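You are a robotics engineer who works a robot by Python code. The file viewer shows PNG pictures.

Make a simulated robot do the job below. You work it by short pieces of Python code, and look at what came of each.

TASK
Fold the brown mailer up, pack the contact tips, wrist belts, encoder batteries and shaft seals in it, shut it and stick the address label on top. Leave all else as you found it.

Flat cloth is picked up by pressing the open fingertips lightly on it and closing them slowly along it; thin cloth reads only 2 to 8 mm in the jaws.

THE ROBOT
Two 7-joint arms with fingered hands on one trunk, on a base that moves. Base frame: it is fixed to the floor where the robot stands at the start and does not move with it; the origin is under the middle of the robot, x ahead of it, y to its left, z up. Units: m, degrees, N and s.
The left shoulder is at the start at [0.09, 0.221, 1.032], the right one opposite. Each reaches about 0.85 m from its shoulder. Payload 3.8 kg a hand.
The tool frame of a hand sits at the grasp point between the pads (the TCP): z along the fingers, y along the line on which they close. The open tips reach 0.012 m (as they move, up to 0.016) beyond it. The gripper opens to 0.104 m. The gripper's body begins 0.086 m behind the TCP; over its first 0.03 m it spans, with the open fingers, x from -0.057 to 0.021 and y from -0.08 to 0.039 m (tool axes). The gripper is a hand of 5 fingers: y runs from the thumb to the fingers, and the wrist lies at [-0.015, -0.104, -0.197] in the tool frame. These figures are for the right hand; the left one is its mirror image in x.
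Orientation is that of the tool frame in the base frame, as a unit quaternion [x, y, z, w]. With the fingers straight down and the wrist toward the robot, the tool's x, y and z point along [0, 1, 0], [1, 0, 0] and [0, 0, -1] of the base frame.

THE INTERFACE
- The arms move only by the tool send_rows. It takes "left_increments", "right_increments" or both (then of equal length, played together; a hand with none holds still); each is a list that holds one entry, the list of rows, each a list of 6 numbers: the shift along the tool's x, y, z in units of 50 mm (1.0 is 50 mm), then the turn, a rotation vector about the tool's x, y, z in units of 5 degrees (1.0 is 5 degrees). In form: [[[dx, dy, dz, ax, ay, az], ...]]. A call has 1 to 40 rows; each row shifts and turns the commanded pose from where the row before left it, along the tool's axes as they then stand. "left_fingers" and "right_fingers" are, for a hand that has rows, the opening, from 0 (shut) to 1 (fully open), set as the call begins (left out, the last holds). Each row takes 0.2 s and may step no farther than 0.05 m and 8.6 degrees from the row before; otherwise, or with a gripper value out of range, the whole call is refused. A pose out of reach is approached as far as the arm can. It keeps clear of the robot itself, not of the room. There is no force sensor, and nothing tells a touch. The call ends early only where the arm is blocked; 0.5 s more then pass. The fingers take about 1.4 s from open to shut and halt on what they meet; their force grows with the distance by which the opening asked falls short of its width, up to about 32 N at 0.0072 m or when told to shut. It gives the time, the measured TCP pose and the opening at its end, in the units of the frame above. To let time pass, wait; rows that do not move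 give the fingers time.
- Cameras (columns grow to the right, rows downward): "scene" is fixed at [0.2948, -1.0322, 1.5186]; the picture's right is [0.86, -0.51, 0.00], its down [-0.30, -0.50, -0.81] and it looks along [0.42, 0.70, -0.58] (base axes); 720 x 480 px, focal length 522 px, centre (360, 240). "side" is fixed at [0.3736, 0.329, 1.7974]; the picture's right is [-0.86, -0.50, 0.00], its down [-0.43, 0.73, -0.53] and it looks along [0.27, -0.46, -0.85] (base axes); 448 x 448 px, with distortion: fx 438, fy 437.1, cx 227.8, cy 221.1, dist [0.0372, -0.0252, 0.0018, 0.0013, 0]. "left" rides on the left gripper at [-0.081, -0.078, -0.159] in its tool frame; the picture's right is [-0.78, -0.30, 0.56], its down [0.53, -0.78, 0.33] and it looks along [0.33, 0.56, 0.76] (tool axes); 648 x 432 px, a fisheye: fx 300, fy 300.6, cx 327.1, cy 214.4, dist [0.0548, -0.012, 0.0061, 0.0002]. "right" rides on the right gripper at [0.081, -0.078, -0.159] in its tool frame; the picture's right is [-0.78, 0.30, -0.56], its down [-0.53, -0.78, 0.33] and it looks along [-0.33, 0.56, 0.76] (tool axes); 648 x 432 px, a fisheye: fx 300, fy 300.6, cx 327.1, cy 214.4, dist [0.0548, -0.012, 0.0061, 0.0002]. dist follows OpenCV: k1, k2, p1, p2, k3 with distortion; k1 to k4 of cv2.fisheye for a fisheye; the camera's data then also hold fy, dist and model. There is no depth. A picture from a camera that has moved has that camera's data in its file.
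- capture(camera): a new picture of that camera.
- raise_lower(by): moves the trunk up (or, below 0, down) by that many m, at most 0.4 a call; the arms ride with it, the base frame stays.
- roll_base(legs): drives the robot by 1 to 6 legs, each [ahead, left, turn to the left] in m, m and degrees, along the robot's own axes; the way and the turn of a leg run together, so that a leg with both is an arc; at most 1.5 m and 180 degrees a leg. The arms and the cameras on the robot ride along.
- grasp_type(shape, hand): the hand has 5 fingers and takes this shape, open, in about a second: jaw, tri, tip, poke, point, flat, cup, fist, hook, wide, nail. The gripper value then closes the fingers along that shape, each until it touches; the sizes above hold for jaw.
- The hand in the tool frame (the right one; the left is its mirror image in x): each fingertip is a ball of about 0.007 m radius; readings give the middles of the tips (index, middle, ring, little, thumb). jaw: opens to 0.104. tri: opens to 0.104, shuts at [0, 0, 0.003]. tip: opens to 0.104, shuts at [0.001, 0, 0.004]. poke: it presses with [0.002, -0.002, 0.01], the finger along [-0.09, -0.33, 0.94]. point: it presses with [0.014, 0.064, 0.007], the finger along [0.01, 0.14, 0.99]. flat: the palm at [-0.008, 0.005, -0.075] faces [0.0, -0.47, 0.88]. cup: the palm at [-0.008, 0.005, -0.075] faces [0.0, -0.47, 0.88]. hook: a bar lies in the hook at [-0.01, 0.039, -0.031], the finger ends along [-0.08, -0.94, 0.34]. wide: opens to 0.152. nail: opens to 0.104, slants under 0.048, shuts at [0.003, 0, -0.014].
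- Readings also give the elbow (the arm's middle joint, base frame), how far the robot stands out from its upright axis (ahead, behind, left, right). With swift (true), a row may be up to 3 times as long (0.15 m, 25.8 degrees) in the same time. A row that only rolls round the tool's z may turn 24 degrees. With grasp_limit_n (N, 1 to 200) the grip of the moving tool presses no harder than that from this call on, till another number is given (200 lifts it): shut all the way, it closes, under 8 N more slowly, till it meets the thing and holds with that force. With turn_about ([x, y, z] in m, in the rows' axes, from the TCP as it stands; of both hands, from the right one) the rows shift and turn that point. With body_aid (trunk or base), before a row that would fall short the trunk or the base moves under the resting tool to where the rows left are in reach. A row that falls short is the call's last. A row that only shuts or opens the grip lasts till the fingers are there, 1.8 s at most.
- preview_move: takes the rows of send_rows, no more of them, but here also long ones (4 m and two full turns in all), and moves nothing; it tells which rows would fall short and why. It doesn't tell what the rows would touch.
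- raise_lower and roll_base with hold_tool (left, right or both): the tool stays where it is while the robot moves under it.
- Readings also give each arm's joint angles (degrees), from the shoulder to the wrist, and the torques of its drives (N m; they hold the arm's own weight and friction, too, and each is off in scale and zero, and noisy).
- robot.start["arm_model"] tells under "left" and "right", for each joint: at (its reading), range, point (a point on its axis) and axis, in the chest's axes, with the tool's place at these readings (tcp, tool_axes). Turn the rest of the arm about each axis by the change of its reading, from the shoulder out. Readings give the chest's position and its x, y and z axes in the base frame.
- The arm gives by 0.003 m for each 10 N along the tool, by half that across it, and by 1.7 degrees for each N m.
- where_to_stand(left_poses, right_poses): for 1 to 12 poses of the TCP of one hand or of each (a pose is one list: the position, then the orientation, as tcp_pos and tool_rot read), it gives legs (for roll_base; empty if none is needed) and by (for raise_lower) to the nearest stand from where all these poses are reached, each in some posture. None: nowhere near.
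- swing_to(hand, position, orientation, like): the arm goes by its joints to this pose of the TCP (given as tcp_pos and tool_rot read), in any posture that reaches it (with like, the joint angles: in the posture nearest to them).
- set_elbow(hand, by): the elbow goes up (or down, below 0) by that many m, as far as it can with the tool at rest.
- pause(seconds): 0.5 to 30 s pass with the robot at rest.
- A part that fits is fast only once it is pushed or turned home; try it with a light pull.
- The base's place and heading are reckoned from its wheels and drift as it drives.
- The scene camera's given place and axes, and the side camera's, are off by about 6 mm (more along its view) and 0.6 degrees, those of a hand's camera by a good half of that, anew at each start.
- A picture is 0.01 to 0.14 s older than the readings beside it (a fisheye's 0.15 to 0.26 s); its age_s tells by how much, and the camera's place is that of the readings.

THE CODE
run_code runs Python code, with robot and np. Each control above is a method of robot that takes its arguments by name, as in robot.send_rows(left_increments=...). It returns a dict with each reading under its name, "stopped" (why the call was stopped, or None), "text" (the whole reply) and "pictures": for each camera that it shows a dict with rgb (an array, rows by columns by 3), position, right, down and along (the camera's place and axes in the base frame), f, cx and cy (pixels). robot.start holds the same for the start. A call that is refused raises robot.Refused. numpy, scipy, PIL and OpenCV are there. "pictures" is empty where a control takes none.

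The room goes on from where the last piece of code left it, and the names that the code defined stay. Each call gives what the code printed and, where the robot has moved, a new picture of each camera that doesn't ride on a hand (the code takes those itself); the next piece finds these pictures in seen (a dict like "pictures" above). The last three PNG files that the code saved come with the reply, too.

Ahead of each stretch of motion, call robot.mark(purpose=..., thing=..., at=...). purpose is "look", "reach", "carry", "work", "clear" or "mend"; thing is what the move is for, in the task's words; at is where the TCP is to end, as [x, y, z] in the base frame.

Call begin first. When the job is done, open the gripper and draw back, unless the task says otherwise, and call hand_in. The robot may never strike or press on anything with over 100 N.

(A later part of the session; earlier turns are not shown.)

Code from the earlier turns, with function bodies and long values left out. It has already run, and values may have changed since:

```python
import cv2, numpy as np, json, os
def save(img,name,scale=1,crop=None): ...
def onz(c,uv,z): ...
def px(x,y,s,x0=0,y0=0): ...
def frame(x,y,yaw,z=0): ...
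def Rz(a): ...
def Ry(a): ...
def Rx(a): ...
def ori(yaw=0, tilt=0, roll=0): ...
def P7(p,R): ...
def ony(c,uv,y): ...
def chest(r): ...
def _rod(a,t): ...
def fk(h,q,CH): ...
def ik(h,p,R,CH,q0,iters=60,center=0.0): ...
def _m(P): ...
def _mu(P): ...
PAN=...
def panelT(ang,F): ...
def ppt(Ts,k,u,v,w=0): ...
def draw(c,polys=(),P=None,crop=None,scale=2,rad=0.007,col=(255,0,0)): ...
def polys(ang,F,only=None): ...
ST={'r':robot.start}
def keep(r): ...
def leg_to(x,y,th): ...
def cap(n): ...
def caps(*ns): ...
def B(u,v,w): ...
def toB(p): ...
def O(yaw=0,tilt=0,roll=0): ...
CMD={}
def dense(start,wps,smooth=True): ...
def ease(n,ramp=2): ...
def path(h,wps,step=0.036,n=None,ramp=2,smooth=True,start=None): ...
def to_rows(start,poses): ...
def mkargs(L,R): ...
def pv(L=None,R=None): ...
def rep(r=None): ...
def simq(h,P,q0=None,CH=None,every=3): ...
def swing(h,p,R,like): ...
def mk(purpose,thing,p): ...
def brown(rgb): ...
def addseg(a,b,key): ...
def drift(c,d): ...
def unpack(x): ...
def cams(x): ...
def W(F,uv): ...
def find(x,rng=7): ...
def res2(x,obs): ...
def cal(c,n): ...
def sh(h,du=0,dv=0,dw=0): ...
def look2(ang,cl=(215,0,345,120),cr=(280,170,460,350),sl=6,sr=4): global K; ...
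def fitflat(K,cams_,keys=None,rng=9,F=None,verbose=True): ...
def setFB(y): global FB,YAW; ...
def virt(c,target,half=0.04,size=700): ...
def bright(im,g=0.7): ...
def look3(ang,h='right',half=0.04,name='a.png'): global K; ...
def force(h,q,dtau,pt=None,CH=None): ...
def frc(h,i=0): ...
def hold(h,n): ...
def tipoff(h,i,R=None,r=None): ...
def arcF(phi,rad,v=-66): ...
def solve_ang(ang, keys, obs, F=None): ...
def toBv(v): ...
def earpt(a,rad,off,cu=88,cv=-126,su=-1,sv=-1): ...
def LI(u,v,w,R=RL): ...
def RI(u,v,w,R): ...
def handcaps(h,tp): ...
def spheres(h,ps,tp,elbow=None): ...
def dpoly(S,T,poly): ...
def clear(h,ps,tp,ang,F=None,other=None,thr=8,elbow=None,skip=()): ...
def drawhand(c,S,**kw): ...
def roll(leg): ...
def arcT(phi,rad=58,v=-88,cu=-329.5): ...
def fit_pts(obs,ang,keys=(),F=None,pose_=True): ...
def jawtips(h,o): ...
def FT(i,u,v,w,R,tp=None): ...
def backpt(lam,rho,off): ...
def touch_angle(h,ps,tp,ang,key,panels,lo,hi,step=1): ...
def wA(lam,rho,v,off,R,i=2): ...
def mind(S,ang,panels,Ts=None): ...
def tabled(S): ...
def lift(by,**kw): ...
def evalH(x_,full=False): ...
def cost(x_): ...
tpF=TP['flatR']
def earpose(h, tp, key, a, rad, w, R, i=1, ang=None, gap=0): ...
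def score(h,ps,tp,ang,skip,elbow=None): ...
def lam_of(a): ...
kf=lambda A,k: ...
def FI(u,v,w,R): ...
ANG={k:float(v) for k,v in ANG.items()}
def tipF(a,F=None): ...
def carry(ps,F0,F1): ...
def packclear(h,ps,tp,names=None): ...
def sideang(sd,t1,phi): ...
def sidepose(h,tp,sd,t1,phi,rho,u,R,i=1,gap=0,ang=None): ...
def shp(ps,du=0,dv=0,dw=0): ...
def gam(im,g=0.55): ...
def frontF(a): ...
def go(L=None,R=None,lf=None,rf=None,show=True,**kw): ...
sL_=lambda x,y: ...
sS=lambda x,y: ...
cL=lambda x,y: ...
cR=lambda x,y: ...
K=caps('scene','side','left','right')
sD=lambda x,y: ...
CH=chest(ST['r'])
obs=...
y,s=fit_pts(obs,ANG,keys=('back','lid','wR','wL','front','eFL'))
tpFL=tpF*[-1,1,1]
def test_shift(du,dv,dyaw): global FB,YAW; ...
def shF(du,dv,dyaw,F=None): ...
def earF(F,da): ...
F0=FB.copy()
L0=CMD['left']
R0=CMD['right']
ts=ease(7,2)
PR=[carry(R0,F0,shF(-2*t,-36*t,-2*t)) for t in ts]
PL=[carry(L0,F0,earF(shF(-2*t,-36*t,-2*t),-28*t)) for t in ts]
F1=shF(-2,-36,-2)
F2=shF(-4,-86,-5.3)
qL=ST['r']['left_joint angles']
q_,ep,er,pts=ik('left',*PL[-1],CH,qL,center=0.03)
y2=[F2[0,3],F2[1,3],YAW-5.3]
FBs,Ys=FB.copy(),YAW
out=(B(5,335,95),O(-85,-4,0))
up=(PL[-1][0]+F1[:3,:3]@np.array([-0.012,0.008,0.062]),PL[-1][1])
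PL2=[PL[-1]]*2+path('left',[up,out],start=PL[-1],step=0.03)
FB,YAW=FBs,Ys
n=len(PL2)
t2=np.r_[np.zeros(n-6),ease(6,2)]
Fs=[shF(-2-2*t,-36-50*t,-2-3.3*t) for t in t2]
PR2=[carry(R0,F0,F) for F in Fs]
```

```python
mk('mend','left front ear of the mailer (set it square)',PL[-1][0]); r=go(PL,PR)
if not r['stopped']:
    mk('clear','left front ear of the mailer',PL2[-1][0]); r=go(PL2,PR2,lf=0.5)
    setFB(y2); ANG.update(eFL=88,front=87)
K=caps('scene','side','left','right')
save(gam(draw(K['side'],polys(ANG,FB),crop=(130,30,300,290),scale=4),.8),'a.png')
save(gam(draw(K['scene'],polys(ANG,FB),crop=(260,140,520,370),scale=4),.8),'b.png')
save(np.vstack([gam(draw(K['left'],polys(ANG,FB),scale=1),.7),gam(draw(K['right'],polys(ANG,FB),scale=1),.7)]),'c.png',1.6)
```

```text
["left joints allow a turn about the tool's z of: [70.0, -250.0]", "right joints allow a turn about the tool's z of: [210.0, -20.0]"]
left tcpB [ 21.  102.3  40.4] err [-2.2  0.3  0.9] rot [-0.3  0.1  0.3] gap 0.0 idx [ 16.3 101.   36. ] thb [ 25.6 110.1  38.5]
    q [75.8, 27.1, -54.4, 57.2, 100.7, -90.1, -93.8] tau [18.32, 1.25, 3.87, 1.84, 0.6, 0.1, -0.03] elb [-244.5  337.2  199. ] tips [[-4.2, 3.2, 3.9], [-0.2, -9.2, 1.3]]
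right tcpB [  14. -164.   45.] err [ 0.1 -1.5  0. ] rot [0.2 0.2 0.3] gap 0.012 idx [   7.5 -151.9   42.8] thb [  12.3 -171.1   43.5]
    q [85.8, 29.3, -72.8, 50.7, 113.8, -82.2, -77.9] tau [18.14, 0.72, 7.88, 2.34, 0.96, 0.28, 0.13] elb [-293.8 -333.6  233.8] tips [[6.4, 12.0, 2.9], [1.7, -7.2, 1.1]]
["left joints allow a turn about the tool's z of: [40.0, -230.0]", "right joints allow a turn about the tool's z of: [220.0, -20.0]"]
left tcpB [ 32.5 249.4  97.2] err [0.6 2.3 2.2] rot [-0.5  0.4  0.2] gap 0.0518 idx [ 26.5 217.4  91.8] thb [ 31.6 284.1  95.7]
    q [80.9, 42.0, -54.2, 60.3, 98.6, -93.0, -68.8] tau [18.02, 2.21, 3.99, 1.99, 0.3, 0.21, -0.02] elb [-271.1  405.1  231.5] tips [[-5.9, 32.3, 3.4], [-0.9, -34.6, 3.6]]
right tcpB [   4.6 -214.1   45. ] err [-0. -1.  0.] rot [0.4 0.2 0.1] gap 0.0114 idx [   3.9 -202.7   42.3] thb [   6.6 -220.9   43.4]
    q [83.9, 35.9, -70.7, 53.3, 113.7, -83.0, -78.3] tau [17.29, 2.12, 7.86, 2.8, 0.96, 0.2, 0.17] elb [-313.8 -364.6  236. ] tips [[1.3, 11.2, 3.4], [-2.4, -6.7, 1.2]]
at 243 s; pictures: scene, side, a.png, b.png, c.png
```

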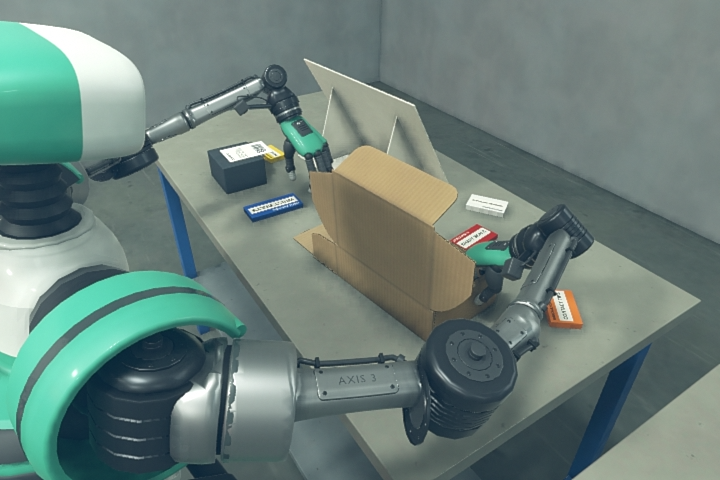

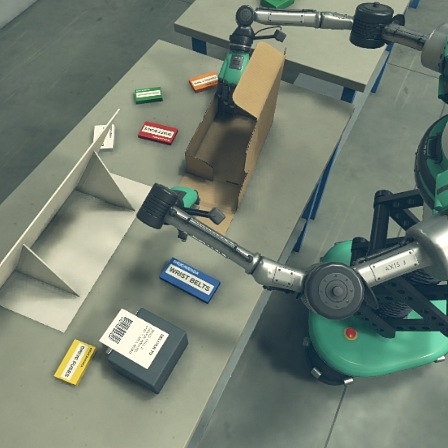

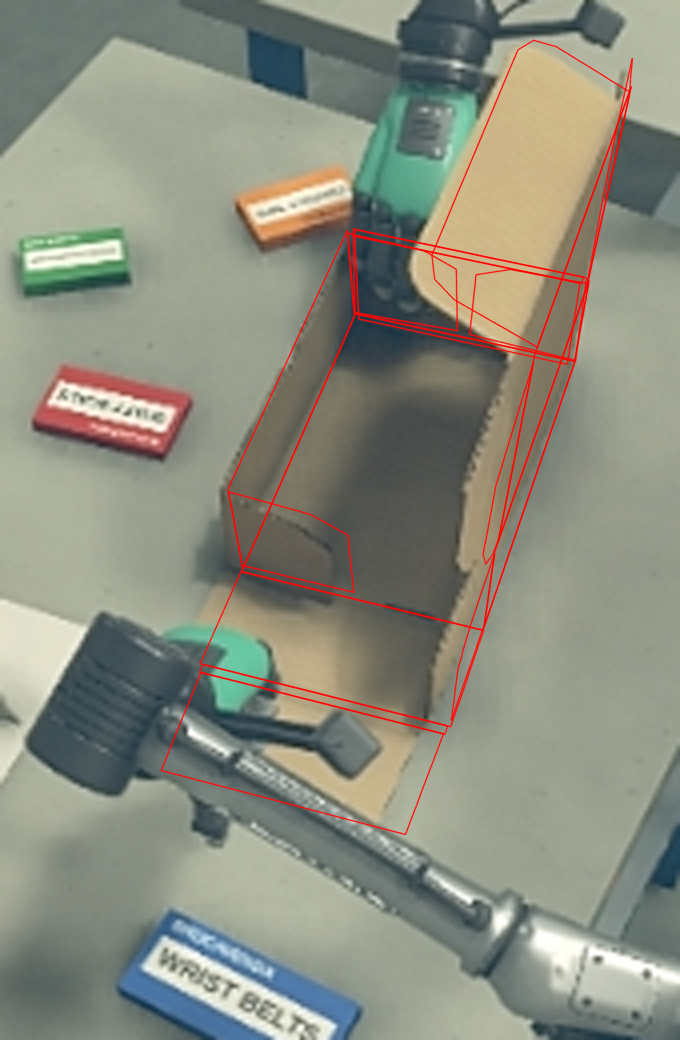

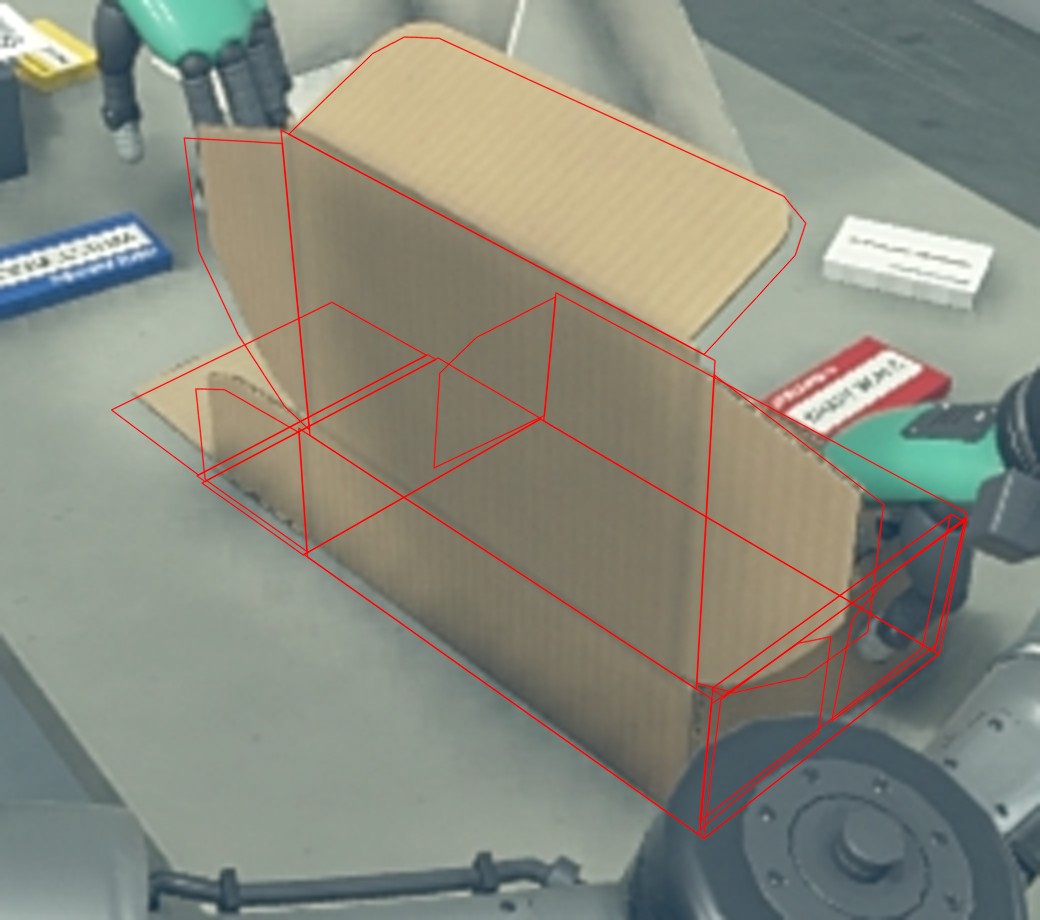

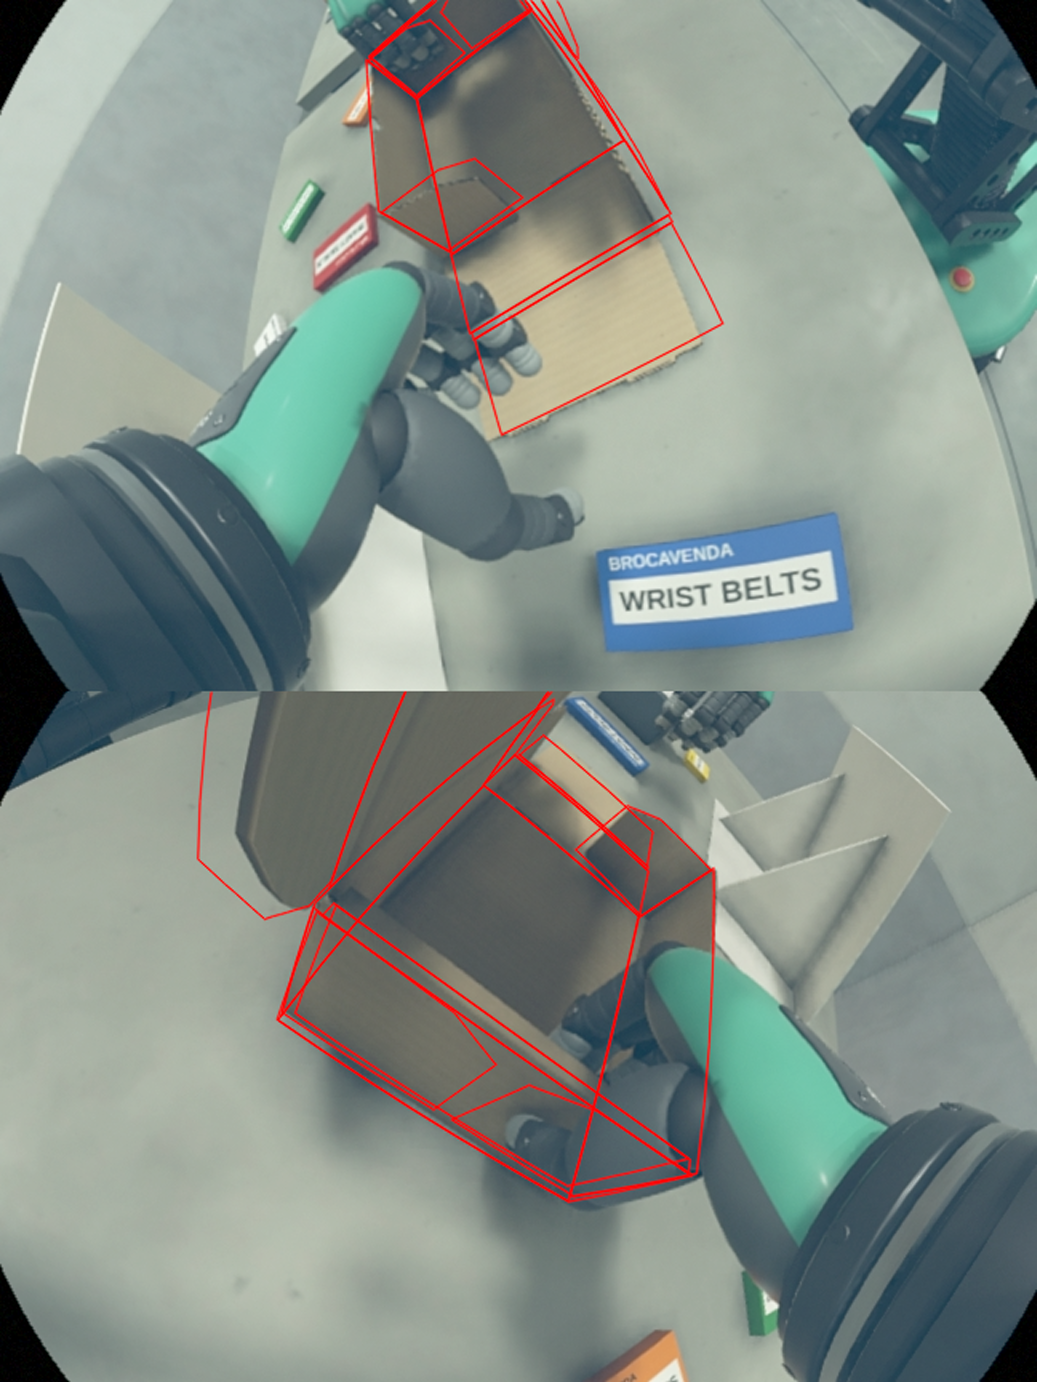

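```python
sS=lambda x,y:px(x,y,4,260,140); sD=lambda x,y:px(x,y,4,130,30)
obsF=[(K['side'],'lid',-329.5,118,sD(507,352)),(K['side'],'lid',-329.5,-118,sD(620,99)),(K['side'],'front',164.5,126,sD(220,487)),(K['side'],'eFL',146,206,sD(331,547)),
(K['scene'],'iL',-80,293,sS(132,394)),(K['scene'],'lid',-329.5,-118,sS(698,347)),(K['scene'],'back',-164.5,-126,sS(700,686)),(K['scene'],'wR',-298,-188,sS(860,489)),(K['scene'],'wL',-298,188,sS(197,124))]
obsH=[(K['right'],'sR',-85,-128.5,cR(279,1012)),(K['right'],'sR',-85,-208.5,cR(318,906)),(K['right'],'eFL',88,206,cR(585,853)),(K['right'],'front',164.5,126,cR(715,867)),
(K['left'],'iL',-80,293,cL(703,342)),(K['left'],'iL',80,293,cL(487,441)),(K['left'],'front',164.5,126,cL(379,212)),(K['left'],'eFL',146,206,cL(474,177)),(K['left'],'eFL',88,206,cL(517,215)),(K['left'],'sL',-85,208.5,cL(659,228))]
y,s=fit_pts(obsF,ANG,keys=('back','lid','wR','wL','front','eFL')); print(toB(np.r_[y[:2],.862]))
y2,s2=fit_pts(obsH,ANG,keys=('front','eFL','sR')); print(toB(np.r_[y2[:2],.862]))
y3,s3=fit_pts(obsH+obsF,ANG,keys=('back','lid','wR','wL','front','eFL','sR')); print(toB(np.r_[y3[:2],.862]))
print((np.array(ST['r']['right_fingertips'])*1000).round(1).tolist())
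```

```text
[ 0.7767 -0.4072 10.0486 91.5714 -5.7654  8.5528 -4.1405 90.1333 83.8179] [-0.5  1.7  0.9 -1.1 -0.2 -0.3  0.2  0.1 -0.5 -1.   0.3  0.  -0.2 -0.2  0.8  0.8 -0.3 -0.6]
[3.8 4.1 0. ]
[ 0.7772 -0.4094 10.9857 90.5574 81.0636 87.9644] [ 1.4 -1.3 -0.  -0.  -1.5  0.2  0.5  2.6  0.9 -0.8 -1.3 -0.6 -2.3 -0.1  1.  -0.4  1.8  0.9  0.  -1. ]
[3.7 1.8 0. ]
[ 0.7771 -0.4086 10.8929 89.3287 -2.9601  6.9025 -1.4969 90.4919 81.7684 87.3405] [ 2.  -2.4 -0.2 -0.2 -1.4  0.3  0.7  2.6  0.8  0.3 -1.5  0.1 -2.5  0.5  0.8 -0.5  1.6  0.8  0.  -0.1  1.3  1.1  1.1 -1.9  0.7 -0.1  0.7  0.9 -1.4  0.2  1.9
  0.7  0.6  1.   2.   2.1  0.   0. ]
[3.8 2.6 0. ]
[[1.3, 11.2, 3.4], [-10.0, 10.4, 1.6], [-26.8, 9.9, -1.5], [-41.7, 9.4, -11.6], [-2.4, -6.7, 1.2]]
at 243 s; pictures: none, as the robot has not moved
```

```python
setFB([0.7771,-0.4086,10.7]); ANG.update(back=89,lid=-3,wR=7,wL=-2,front=90,eFL=82); rep()
def FL(i,u,v,w,R): return FT(i,u,v,w,R,tpFL)
qL=ST['r']['left_joint angles']; EP={}
for a,psi,tl,rl,rad,w in [(0,48,-10,0,48,36),(20,56,-10,-2,50,36),(40,67,-10,-6,50,36),(60,80,-9,-10,49,36),(80,94,-8,-14,46,36),(100,105,-8,-18,43,36),(114,111,-8,-20,42,36),(128,113,-8,-20,43,36)]:
    ps,nm=earpose('left',tpFL,'eBL',a,rad,w,O(-psi,tl,-rl)); EP[a]=ps
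    qL,ep,er,pts=ik('left',*ps,CH,qL,center=0.03)
    print(a,nm,toB(ps[0]+ps[1]@tpFL[1]),np.round(qL),'%.1f'%(ep*1000),clear('left',ps,tpFL,dict(ANG,eBL=a),thr=16,elbow=pts[3]))
st=shp(EP[0],-16,0,0)
P=path('left',[FL(1,-60,238,58,O(-72,-7,0)),FL(1,-118,222,44,O(-58,-9,0)),st],step=0.03)
qL=ST['r']['left_joint angles']
for ps in P:
    qL,ep,er,pts=ik('left',*ps,CH,qL,center=0.03); print(toB(ps[0]+ps[1]@tpFL[1]),np.round(qL),clear('left',ps,tpFL,ANG,thr=16,elbow=pts[3]))
r=pv(L=P+path('left',list(EP.values()),step=0.024,start=st))
```

```text
left tcpB [-11.7 334.5  97.2] err [0.3 2.3 2.2] rot [-0.5  0.3  0.2] gap 0.0518 idx [-13.4 302.   91.8] thb [-17.1 368.8  95.7]
    q [80.9, 42.0, -54.2, 60.3, 98.6, -93.0, -68.8] tau [18.02, 2.21, 3.99, 1.99, 0.3, 0.21, -0.02] elb [-333.2  448.9  231.5] tips [[-5.9, 32.3, 3.4], [-0.9, -34.6, 3.6]]
right tcpB [  21.7 -128.7   45. ] err [ 0.1 -1.   0. ] rot [0.4 0.3 0.1] gap 0.0114 idx [  19.5 -117.4   42.3] thb [  24.6 -135.1   43.4]
    q [83.9, 35.9, -70.7, 53.3, 113.7, -83.0, -78.3] tau [17.29, 2.12, 7.86, 2.8, 0.96, 0.2, 0.17] elb [-274.  -319.8  236. ] tips [[1.3, 11.2, 3.4], [-2.4, -6.7, 1.2]]
0 rngD [-106.8  174.    35.6] [ 61.  71. -57. 127.  79. -67.   1.] 0.0 eBL:midD12,rngD0,litD11
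20 rngD [-83.8 178.7  36. ] [ 63.  68. -57. 118.  83. -69. -14.] 0.0 eBL:midD7,rngD0
40 rngD [-62.8 172.5  36.4] [ 66.  62. -58. 109.  85. -71. -30.] 0.0 eBL:midD3,rngD0
60 midD [-47.4 158.7  36.7] [ 68.  56. -59.  99.  88. -72. -48.] 0.0 eBL:midD0,rngD0
80 midD [-41.5 143.3  36.8] [ 70.  49. -59.  89.  92. -74. -68.] 0.0 eBL:idxD15,midD0,rngD3
100 midD [-41.1 127.9  36.8] [ 71.  44. -59.  83.  94. -75. -82.] 0.0 eFL:litD4 eBL:idxD12,midD0,rngD7
114 midD [-42.9 117.6  36.7] [ 72.  41. -59.  79.  95. -76. -89.] 0.0 eFL:litD5 eBL:idxD9,midD0,rngD10
128 midD [-45.4 107.   36.7] [ 73.  39. -60.  78.  95. -77. -90.] 0.0 back:idxD15 eFL:litD14 eBL:idxP16,idxD4,midD0,rngD14
[  5.1 228.5 101.4] [ 80.  45. -56.  65.  99. -91. -67.] 
[ -8.1 231.5  89.9] [ 77.  49. -56.  72. 100. -88. -63.] 
[-27.9 234.8  74.7] [ 73.  55. -56.  81. 101. -84. -58.] 
[-47.8 237.   63. ] [ 70.  61. -57.  90. 101. -80. -53.] 
[-67.4 238.6  55.7] [ 67.  67. -56.  98. 101. -76. -47.] 
[-90.9 236.7  50.9] [ 64.  73. -56. 108. 100. -71. -40.] 
[-111.5  229.8   46.9] [ 62.  78. -57. 116.  97. -67. -31.] 
[-118.7  218.    42.9] [ 62.  80. -57. 122.  93. -64. -21.] 
[-121.2  198.9   39.2] [ 62.  78. -58. 126.  87. -64. -10.] 
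[-122.5  182.7   36.8] [ 62.  76. -59. 129.  82. -65.  -2.] eBL:rngD15
[-122.8  174.    35.6] [ 62.  75. -59. 130.  80. -66.   2.] eBL:rngD16
every row is in reach
at 243 s; pictures: scene, side
```

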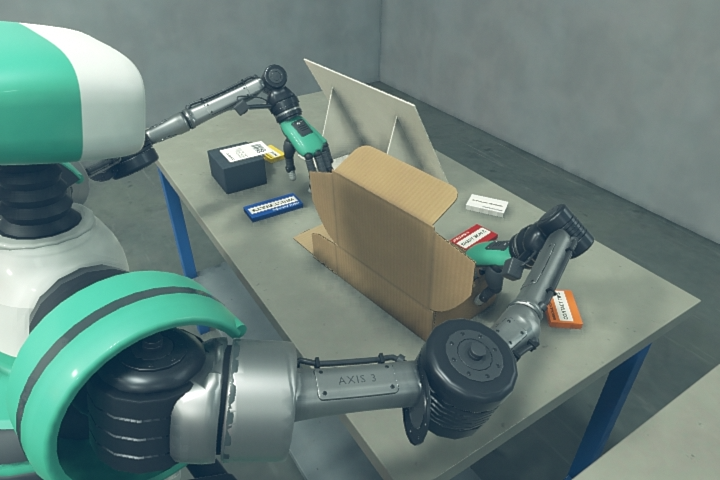

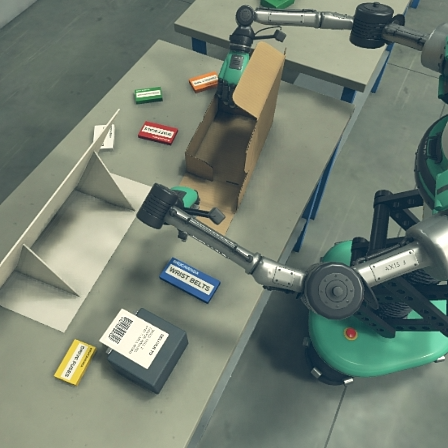

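```python
mk('reach','left back ear of the mailer',st[0])
keep(robot.grasp_type(shape='flat',hand='left'))
Rgrip=CMD['right']; PR=hold('right',len(P)-4)+path('right',[sh('right',0,0,-8)],n=4)
go(P,PR,show=False)
P=path('left',[EP[0],EP[20],EP[40],EP[60]],step=0.022)
mk('work','left back ear of the mailer',EP[60][0]); r=go(L=P)
print((np.array(r['right_fingertips'])*1000).round(1).tolist())
K=caps('scene','side','left','right'); a=dict(ANG,eBL=60)
save(gam(draw(K['side'],polys(a,FB),crop=(130,30,300,290),scale=4),.8),'a.png')
save(gam(draw(K['scene'],polys(a,FB),crop=(260,140,520,370),scale=4),.8),'b.png')
save(np.vstack([gam(draw(K['left'],polys(a,FB),scale=1),.7),gam(draw(K['right'],polys(a,FB),scale=1),.7)]),'c.png',1.6)
```

```text
["left joints allow a turn about the tool's z of: [190.0, -150.0]", "right joints allow a turn about the tool's z of: [220.0, -20.0]"]
["left joints allow a turn about the tool's z of: [140.0, -130.0]"]
left tcpB [-76.8 262.6  34.9] err [-1.2 -1.1  3. ] rot [-0.1  0.1  0.2] gap 0.0 idx [-71.4 164.9  39.8] thb [-110.5  193.4   64.9]
    q [65.4, 54.7, -55.4, 99.3, 86.6, -73.2, -48.3] tau [13.65, 3.76, 5.54, 0.9, 0.11, 0.73, -0.05] elb [-391.7  492.3  200. ] tips [[-11.0, 94.9, -21.9], [-39.7, 55.6, -46.5]]
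right tcpB [  20.  -127.9   44.8] err [-1.6 -0.2  7.8] rot [0.5 0.2 0.1] gap 0.0081 idx [  16.  -117.9   41.8] thb [  20.8 -136.3   43.1]
    q [83.6, 35.9, -70.5, 53.5, 113.7, -82.6, -78.5] tau [11.56, 1.31, 4.14, 1.45, -0.3, 0.4, -0.05] elb [-272.  -314.7  232.5] tips [[3.2, 10.1, 3.6], [-0.2, -8.5, 1.2]]
[[3.2, 10.1, 3.6], [-11.0, 9.2, 0.7], [-26.6, 9.1, -2.8], [-42.4, 8.0, -11.5], [-0.2, -8.5, 1.2]]
at 250 s; pictures: scene, side, a.png, b.png, c.png
```

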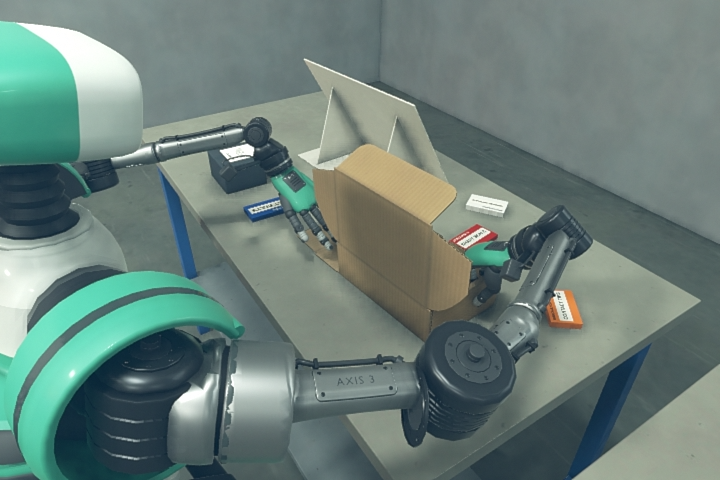

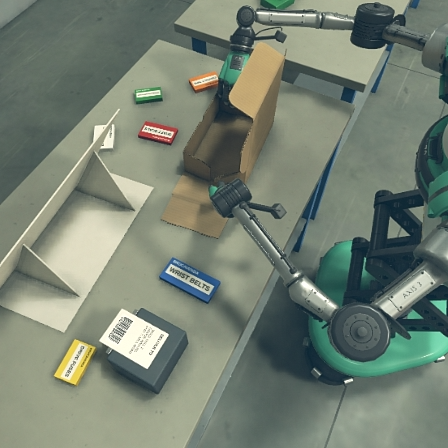

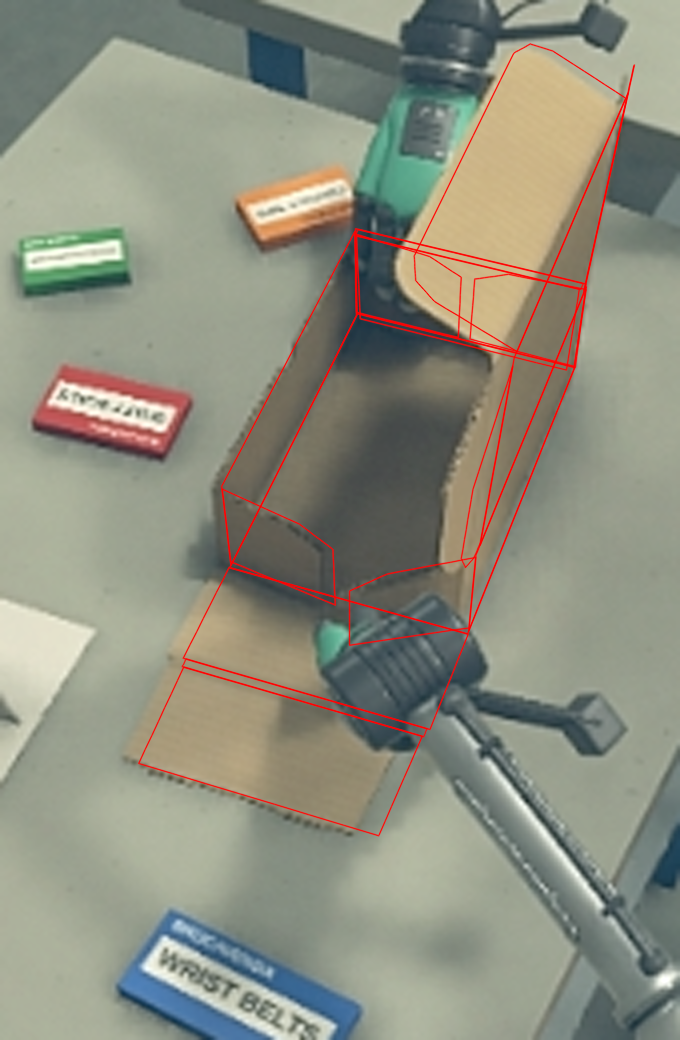

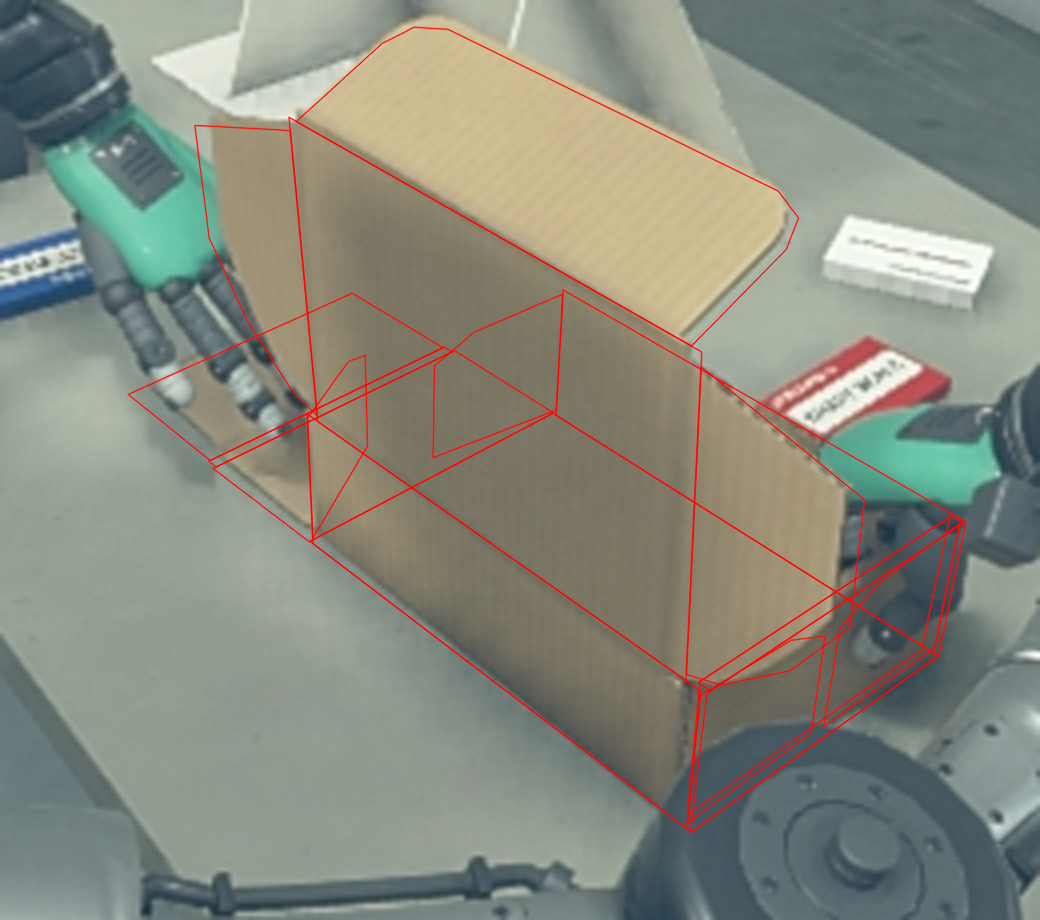

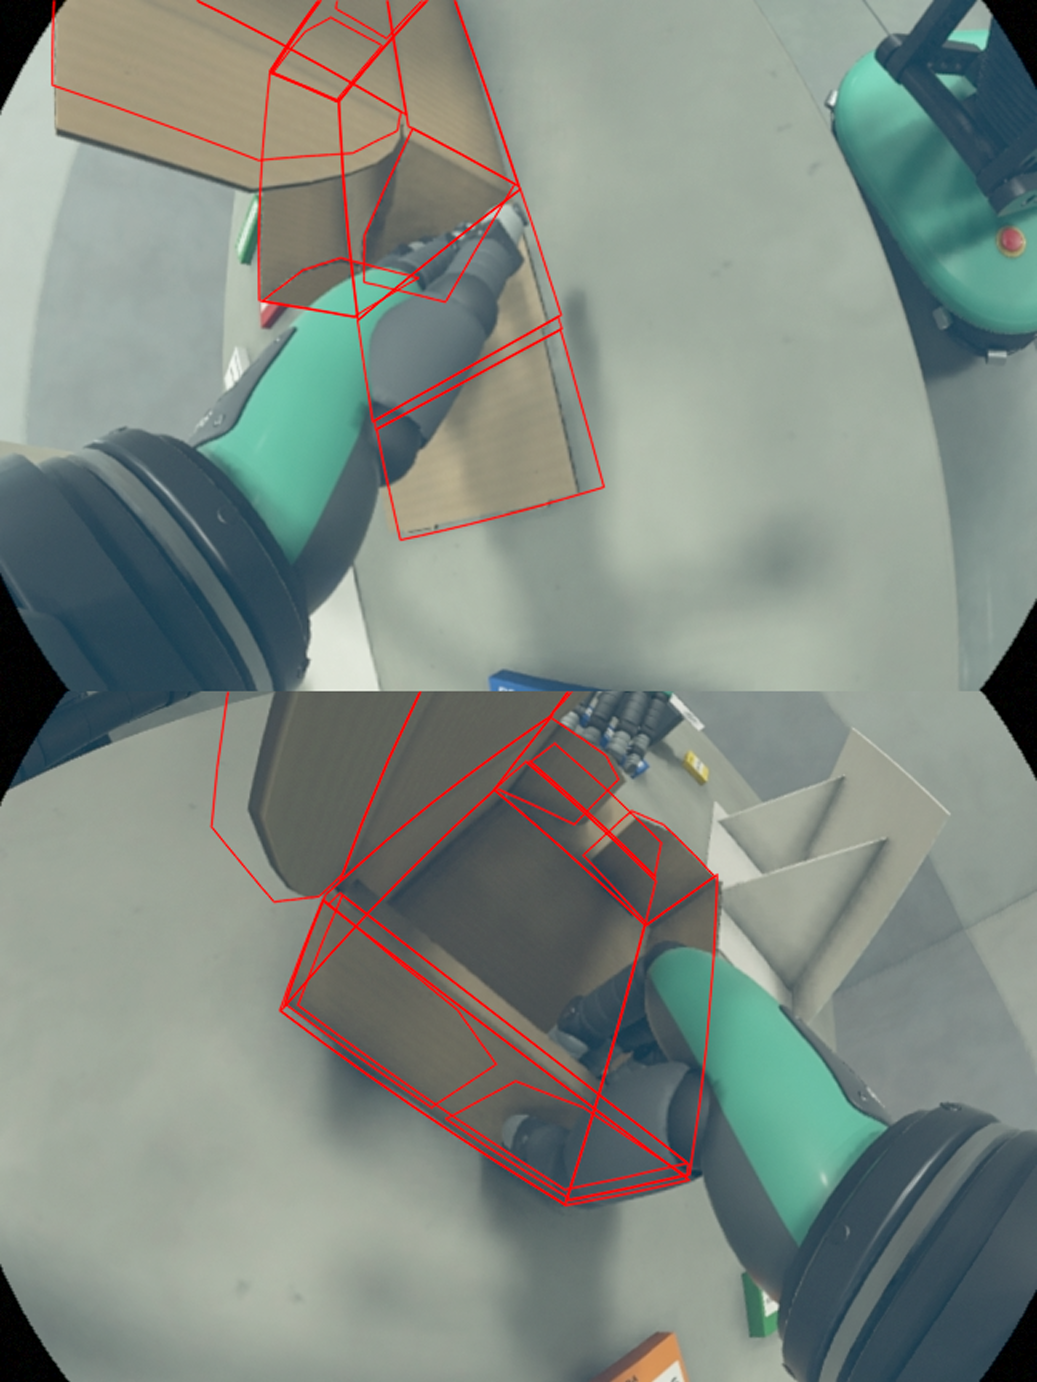

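```python
obsF=[(K['side'],'lid',-329.5,118,sD(491,353)),(K['side'],'lid',-329.5,-118,sD(622,107)),(K['side'],'front',164.5,126,sD(213,486)),(K['side'],'eFL',146,206,sD(321,550)),(K['side'],'iL',80,293,sD(123,757)),(K['side'],'iL',-80,293,sD(357,833)),(K['side'],'sL',85,208.5,sD(168,655)),
(K['scene'],'lid',-329.5,-118,sS(686,338)),(K['scene'],'back',-164.5,-126,sS(688,680)),(K['scene'],'wR',-298,-188,sS(845,486)),(K['scene'],'wL',-298,188,sS(211,114)),(K['scene'],'base',-84.5,126,sS(313,530))]
obsH=[(K['right'],'sR',-85,-128.5,cR(282,1004)),(K['right'],'eFL',88,206,cR(594,856)),(K['right'],'front',164.5,126,cR(721,880)),
(K['left'],'iL',-80,293,cL(578,490)),(K['left'],'front',164.5,126,cL(260,300)),(K['left'],'wL',-298,188,cL(56,132)),(K['left'],'wL',-237,188,cL(250,189)),(K['left'],'base',-84.5,126,cL(508,185)),(K['left'],'back',-164.5,126,cL(407,132))]
a=dict(ANG,eBL=60)
y,s=fit_pts(obsF,a,keys=('back','lid','wR','wL','front','eFL')); print(toB(np.r_[y[:2],.862]))
y3,s3=fit_pts(obsH+obsF,a,keys=('back','lid','wR','wL','front','eFL')); print(toB(np.r_[y3[:2],.862]))
setFB(y3); ANG.update({k:float(v) for k,v in s3.items()})
Ts=panelT(ANG,FB)
print([toB(ppt(Ts,'wL',*pt)).round().tolist() for pt in PAN['wL'][3]])
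qL=ST['r']['left_joint angles']; EP={}
for a,psi,tl,rl,rad,w in [(80,94,-8,-15,46,40),(100,106,-8,-21,43,44),(114,112,-8,-23,42,45),(129,114,-8,-23,43,45)]:
    ps,nm=earpose('left',tpFL,'eBL',a,rad,w,O(-psi,tl,-rl)); EP[a]=ps
    qL,ep,er,pts=ik('left',*ps,CH,qL,center=0.03)
    print(a,nm,toB(ps[0]+ps[1]@tpFL[1]),np.round(qL),'%.1f'%(ep*1000),clear('left',ps,tpFL,dict(ANG,eBL=a),thr=16,elbow=pts[3]))
```

```text
[ 0.7768 -0.4048  8.2937 92.9307 -6.8569  8.719  -2.0471 89.9228 81.9901] [-0.2  2.3  0.  -1.7 -0.  -0.6  0.1  0.1 -0.8  0.1 -0.5  1.4  0.5 -0.2  0.4  0.8 -0.   0.1  0.6  0.7 -0.4 -1.  -0.2  0.4]
[0.4 3.8 0. ]
[ 0.7801 -0.4088  8.8886 84.9505  3.6934  7.6705  0.9546 90.803  75.4875] [-1.2  0.8 -1.3  1.6  0.2  0.8  2.9  4.2 -2.8 -0.2 -8.4 -2.3 -3.5 -1.3  1.3  6.3  0.1 -0.7  1.6  0.8  0.6 -3.1  0.5 -1.6 -1.3  1.5 -0.1 -0.9  0.4 -0.3  0.9
 -1.3  3.2  2.3 -0.8  3.9  2.7  3.3  0.9  0.1  2.   1.4]
[ 2.9 -0.7  0. ]
[[-92.0, 118.0, 83.0], [-92.0, 135.0, 88.0], [-92.0, 165.0, 115.0], [-92.0, 188.0, 152.0], [-94.0, 188.0, 213.0], [-95.0, 118.0, 238.0]]
80 midD [-44.5 143.3  43.7] [ 69.  47. -56.  87.  91. -76. -71.] 0.0 eBL:idxD15,midD0,rngD3
100 midD [-44.5 127.9  47.7] [ 70.  43. -56.  82.  94. -76. -86.] 0.0 eBL:idxD12,midD0,rngD6
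114 midD [-46.4 117.6  48.5] [ 71.  40. -56.  78.  95. -77. -93.] 0.0 eBL:idxD9,midD0,rngD10
129 midD [-49.2 106.3  48.3] [ 72.  38. -57.  77.  95. -78. -94.] 0.0 back:idxD15 eBL:idxD4,midD0,rngD14 wL:idxP15
at 250 s; pictures: none, as the robot has not moved
```

```python
setFB([0.778,-0.4065,8.5]); ANG.update(back=90,lid=-3,wL=-1,wR=8,front=90,eFL=82)
EP={}
for a,psi,tl,rl,rad,w in [(80,94,-8,-15,46,40),(100,106,-8,-21,43,44),(114,112,-8,-23,42,45),(130,114,-8,-23,43,45)]:
    EP[a]=earpose('left',tpFL,'eBL',a,rad,w,O(-psi,tl,-rl))[0]
P1=path('left',list(EP.values()),step=0.02); P1+=[P1[-1]]*3
e80=earpose('left',tpFL,'eBL',80,44,46,O(-108,-8,20),gap=6)[0]
preL=FL(1,44,318,7.5,O(-78,0,0))
P2=path('left',[e80,FL(1,-30,215,48,O(-100,-6,12)),FL(1,20,295,40,O(-84,-2,3)),preL],step=0.034,start=P1[-1]); print(len(P1),len(P2))
an=dict(ANG,eBL=86); qL=ST['r']['left_joint angles']
for ps in P2:
    qL,ep,er,pts=ik('left',*ps,CH,qL,center=0.03); print(toB(ps[0]+ps[1]@tpFL[1]),np.round(qL),round(ep*1000,1),clear('left',ps,tpFL,an,thr=12,elbow=pts[3]))
r=pv(L=P1+P2)
blue=[onz(K['side'],sD(*p),0.874) for p in ((168,911),(119,985))]; print([toB(b) for b in blue])
```

```text
16 10
[-46.  115.1  45.4] [ 72.  39. -56.  76.  95. -79. -95.] 0.0 eBL:idxD-4,midP4,midD-8,rngP9,rngD-7,litD11
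[-46.  134.4  46. ] [ 71.  41. -56.  77.  96. -79. -93.] 0.0 eBL:midD-4,rngD-5
[-42.3 164.2  46.7] [ 72.  43. -56.  75.  97. -81. -92.] 0.0 
[-36.3 195.7  47.7] [ 74.  44. -56.  69.  98. -84. -92.] 0.0 
[-24.8 224.8  48.6] [ 76.  43. -57.  62.  99. -87. -92.] 0.0 
[ -8.6 253.3  48.2] [ 78.  41. -57.  53. 100. -89. -93.] 0.0 
[  8.6 279.9  44.3] [ 81.  38. -58.  41. 100. -90. -94.] 0.0 
[ 25.5 301.6  35.7] [  86.   30.  -58.   20.   98.  -92. -100.] 0.0 
[ 37.7 313.   18.1] [ 83.  30. -55.  20.  96. -91. -99.] 11.3 
[ 44.  318.    7.5] [ 82.  30. -52.  20.  93. -90. -98.] 17.5 table:midD2
left hand would fall short: row 25, 26 (row 25: the arm is stretched; short by 0.015 m and 2.0 degrees; the last pose is in reach with the trunk moved by -0.15 m; with body_aid the robot looks for a place from which the rows are in reach)
left fingertips at the last pose, as now bent (base frame): [[0.749, -0.082, 0.872], [0.772, -0.085, 0.869], [0.791, -0.069, 0.876], [0.802, -0.039, 0.883], [0.708, -0.056, 0.897]]
[array([  1.6, 387.3,  12. ]), array([  7.4, 440.8,  12. ])]
at 250 s; pictures: scene, side
```

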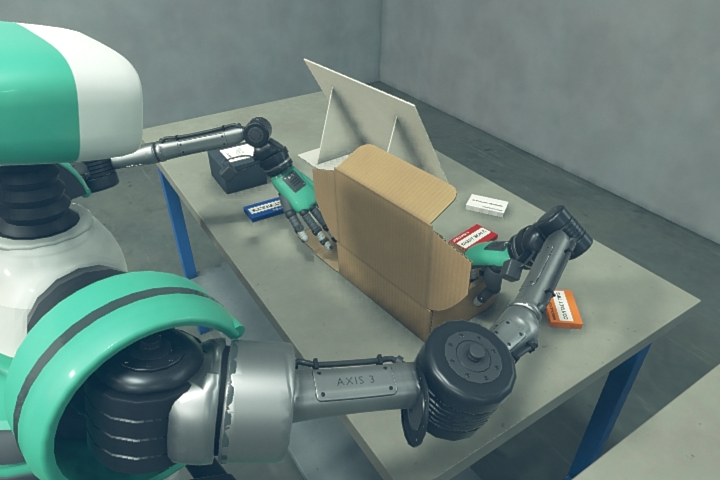

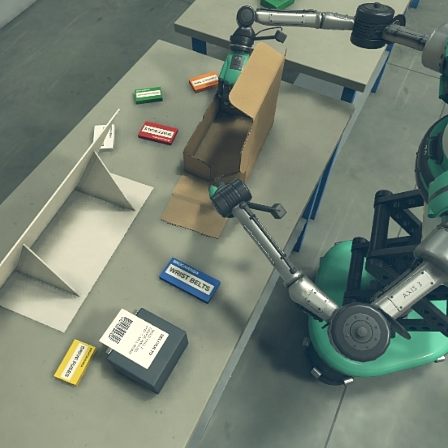

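```python
def rotF(du,dv,dyaw,c=(22,-128),F=None):
    F=FB if F is None else F; h=np.array([c[0],c[1],0])/1000; R=Rz(dyaw); M=np.eye(4); M[:3,:3]=R; M[:3,3]=h-R@h+np.array([du,dv,0])/1000; return F@M
F3=rotF(-16,0,3.5)
preL=carry(FL(1,44,320,7.5,O(-78,0,0)),FB,F3)
P2=path('left',[e80,FL(1,-33,215,48,O(-100,-6,12)),FL(1,-10,300,38,O(-80,-2,3)),preL],step=0.034,start=P1[-1])
r=pv(L=P1+P2)
if 'every' in r['text']:
    mk('work','left back ear of the mailer',P1[-1][0]); go(L=P1+P2[:3],show=False)
    mk('reach','left side panel of the mailer',preL[0]); go(L=P2[3:])
    K=caps('scene','side','left','right'); a=dict(ANG,eBL=88)
    save(gam(draw(K['side'],polys(a,FB),crop=(130,30,300,290),scale=4),.8),'a.png')
    save(np.vstack([gam(draw(K['left'],polys(a,FB),scale=1),.7),gam(draw(K['right'],polys(a,FB),scale=1),.7)]),'c.png',1.6)
```

```text
every row is in reach
["left joints allow a turn about the tool's z of: [100.0, -230.0]"]
["left joints allow a turn about the tool's z of: [20.0, -220.0]"]
left tcpB [-40.6 419.6 -10.9] err [-3.  -0.8  1.5] rot [0.1 0.1 0.3] gap 0.0 idx [-24.6 324.   13.8] thb [-63.5 355.2  35.5]
    q [70.2, 45.8, -51.1, 48.7, 100.7, -86.0, -84.0] tau [17.09, 3.81, 3.47, 1.86, 0.46, 0.07, -0.1] elb [-373.2  447.5  197.5] tips [[-10.7, 96.3, -24.9], [-39.7, 55.6, -46.5]]
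right tcpB [  25.7 -129.5   43.5] err [ 0.5 -0.8  6.5] rot [0.4 0.2 0.2] gap 0.0082 idx [  20.9 -120.4   40.8] thb [  26.7 -137.8   41.7]
    q [83.8, 36.1, -70.4, 53.8, 113.7, -82.8, -78.3] tau [11.39, 0.91, 4.29, 1.48, -0.13, 0.54, -0.01] elb [-261.6 -328.5  230.7] tips [[3.7, 9.5, 3.3], [0.0, -8.4, 1.3]]
at 257 s; pictures: scene, side, a.png, c.png
```

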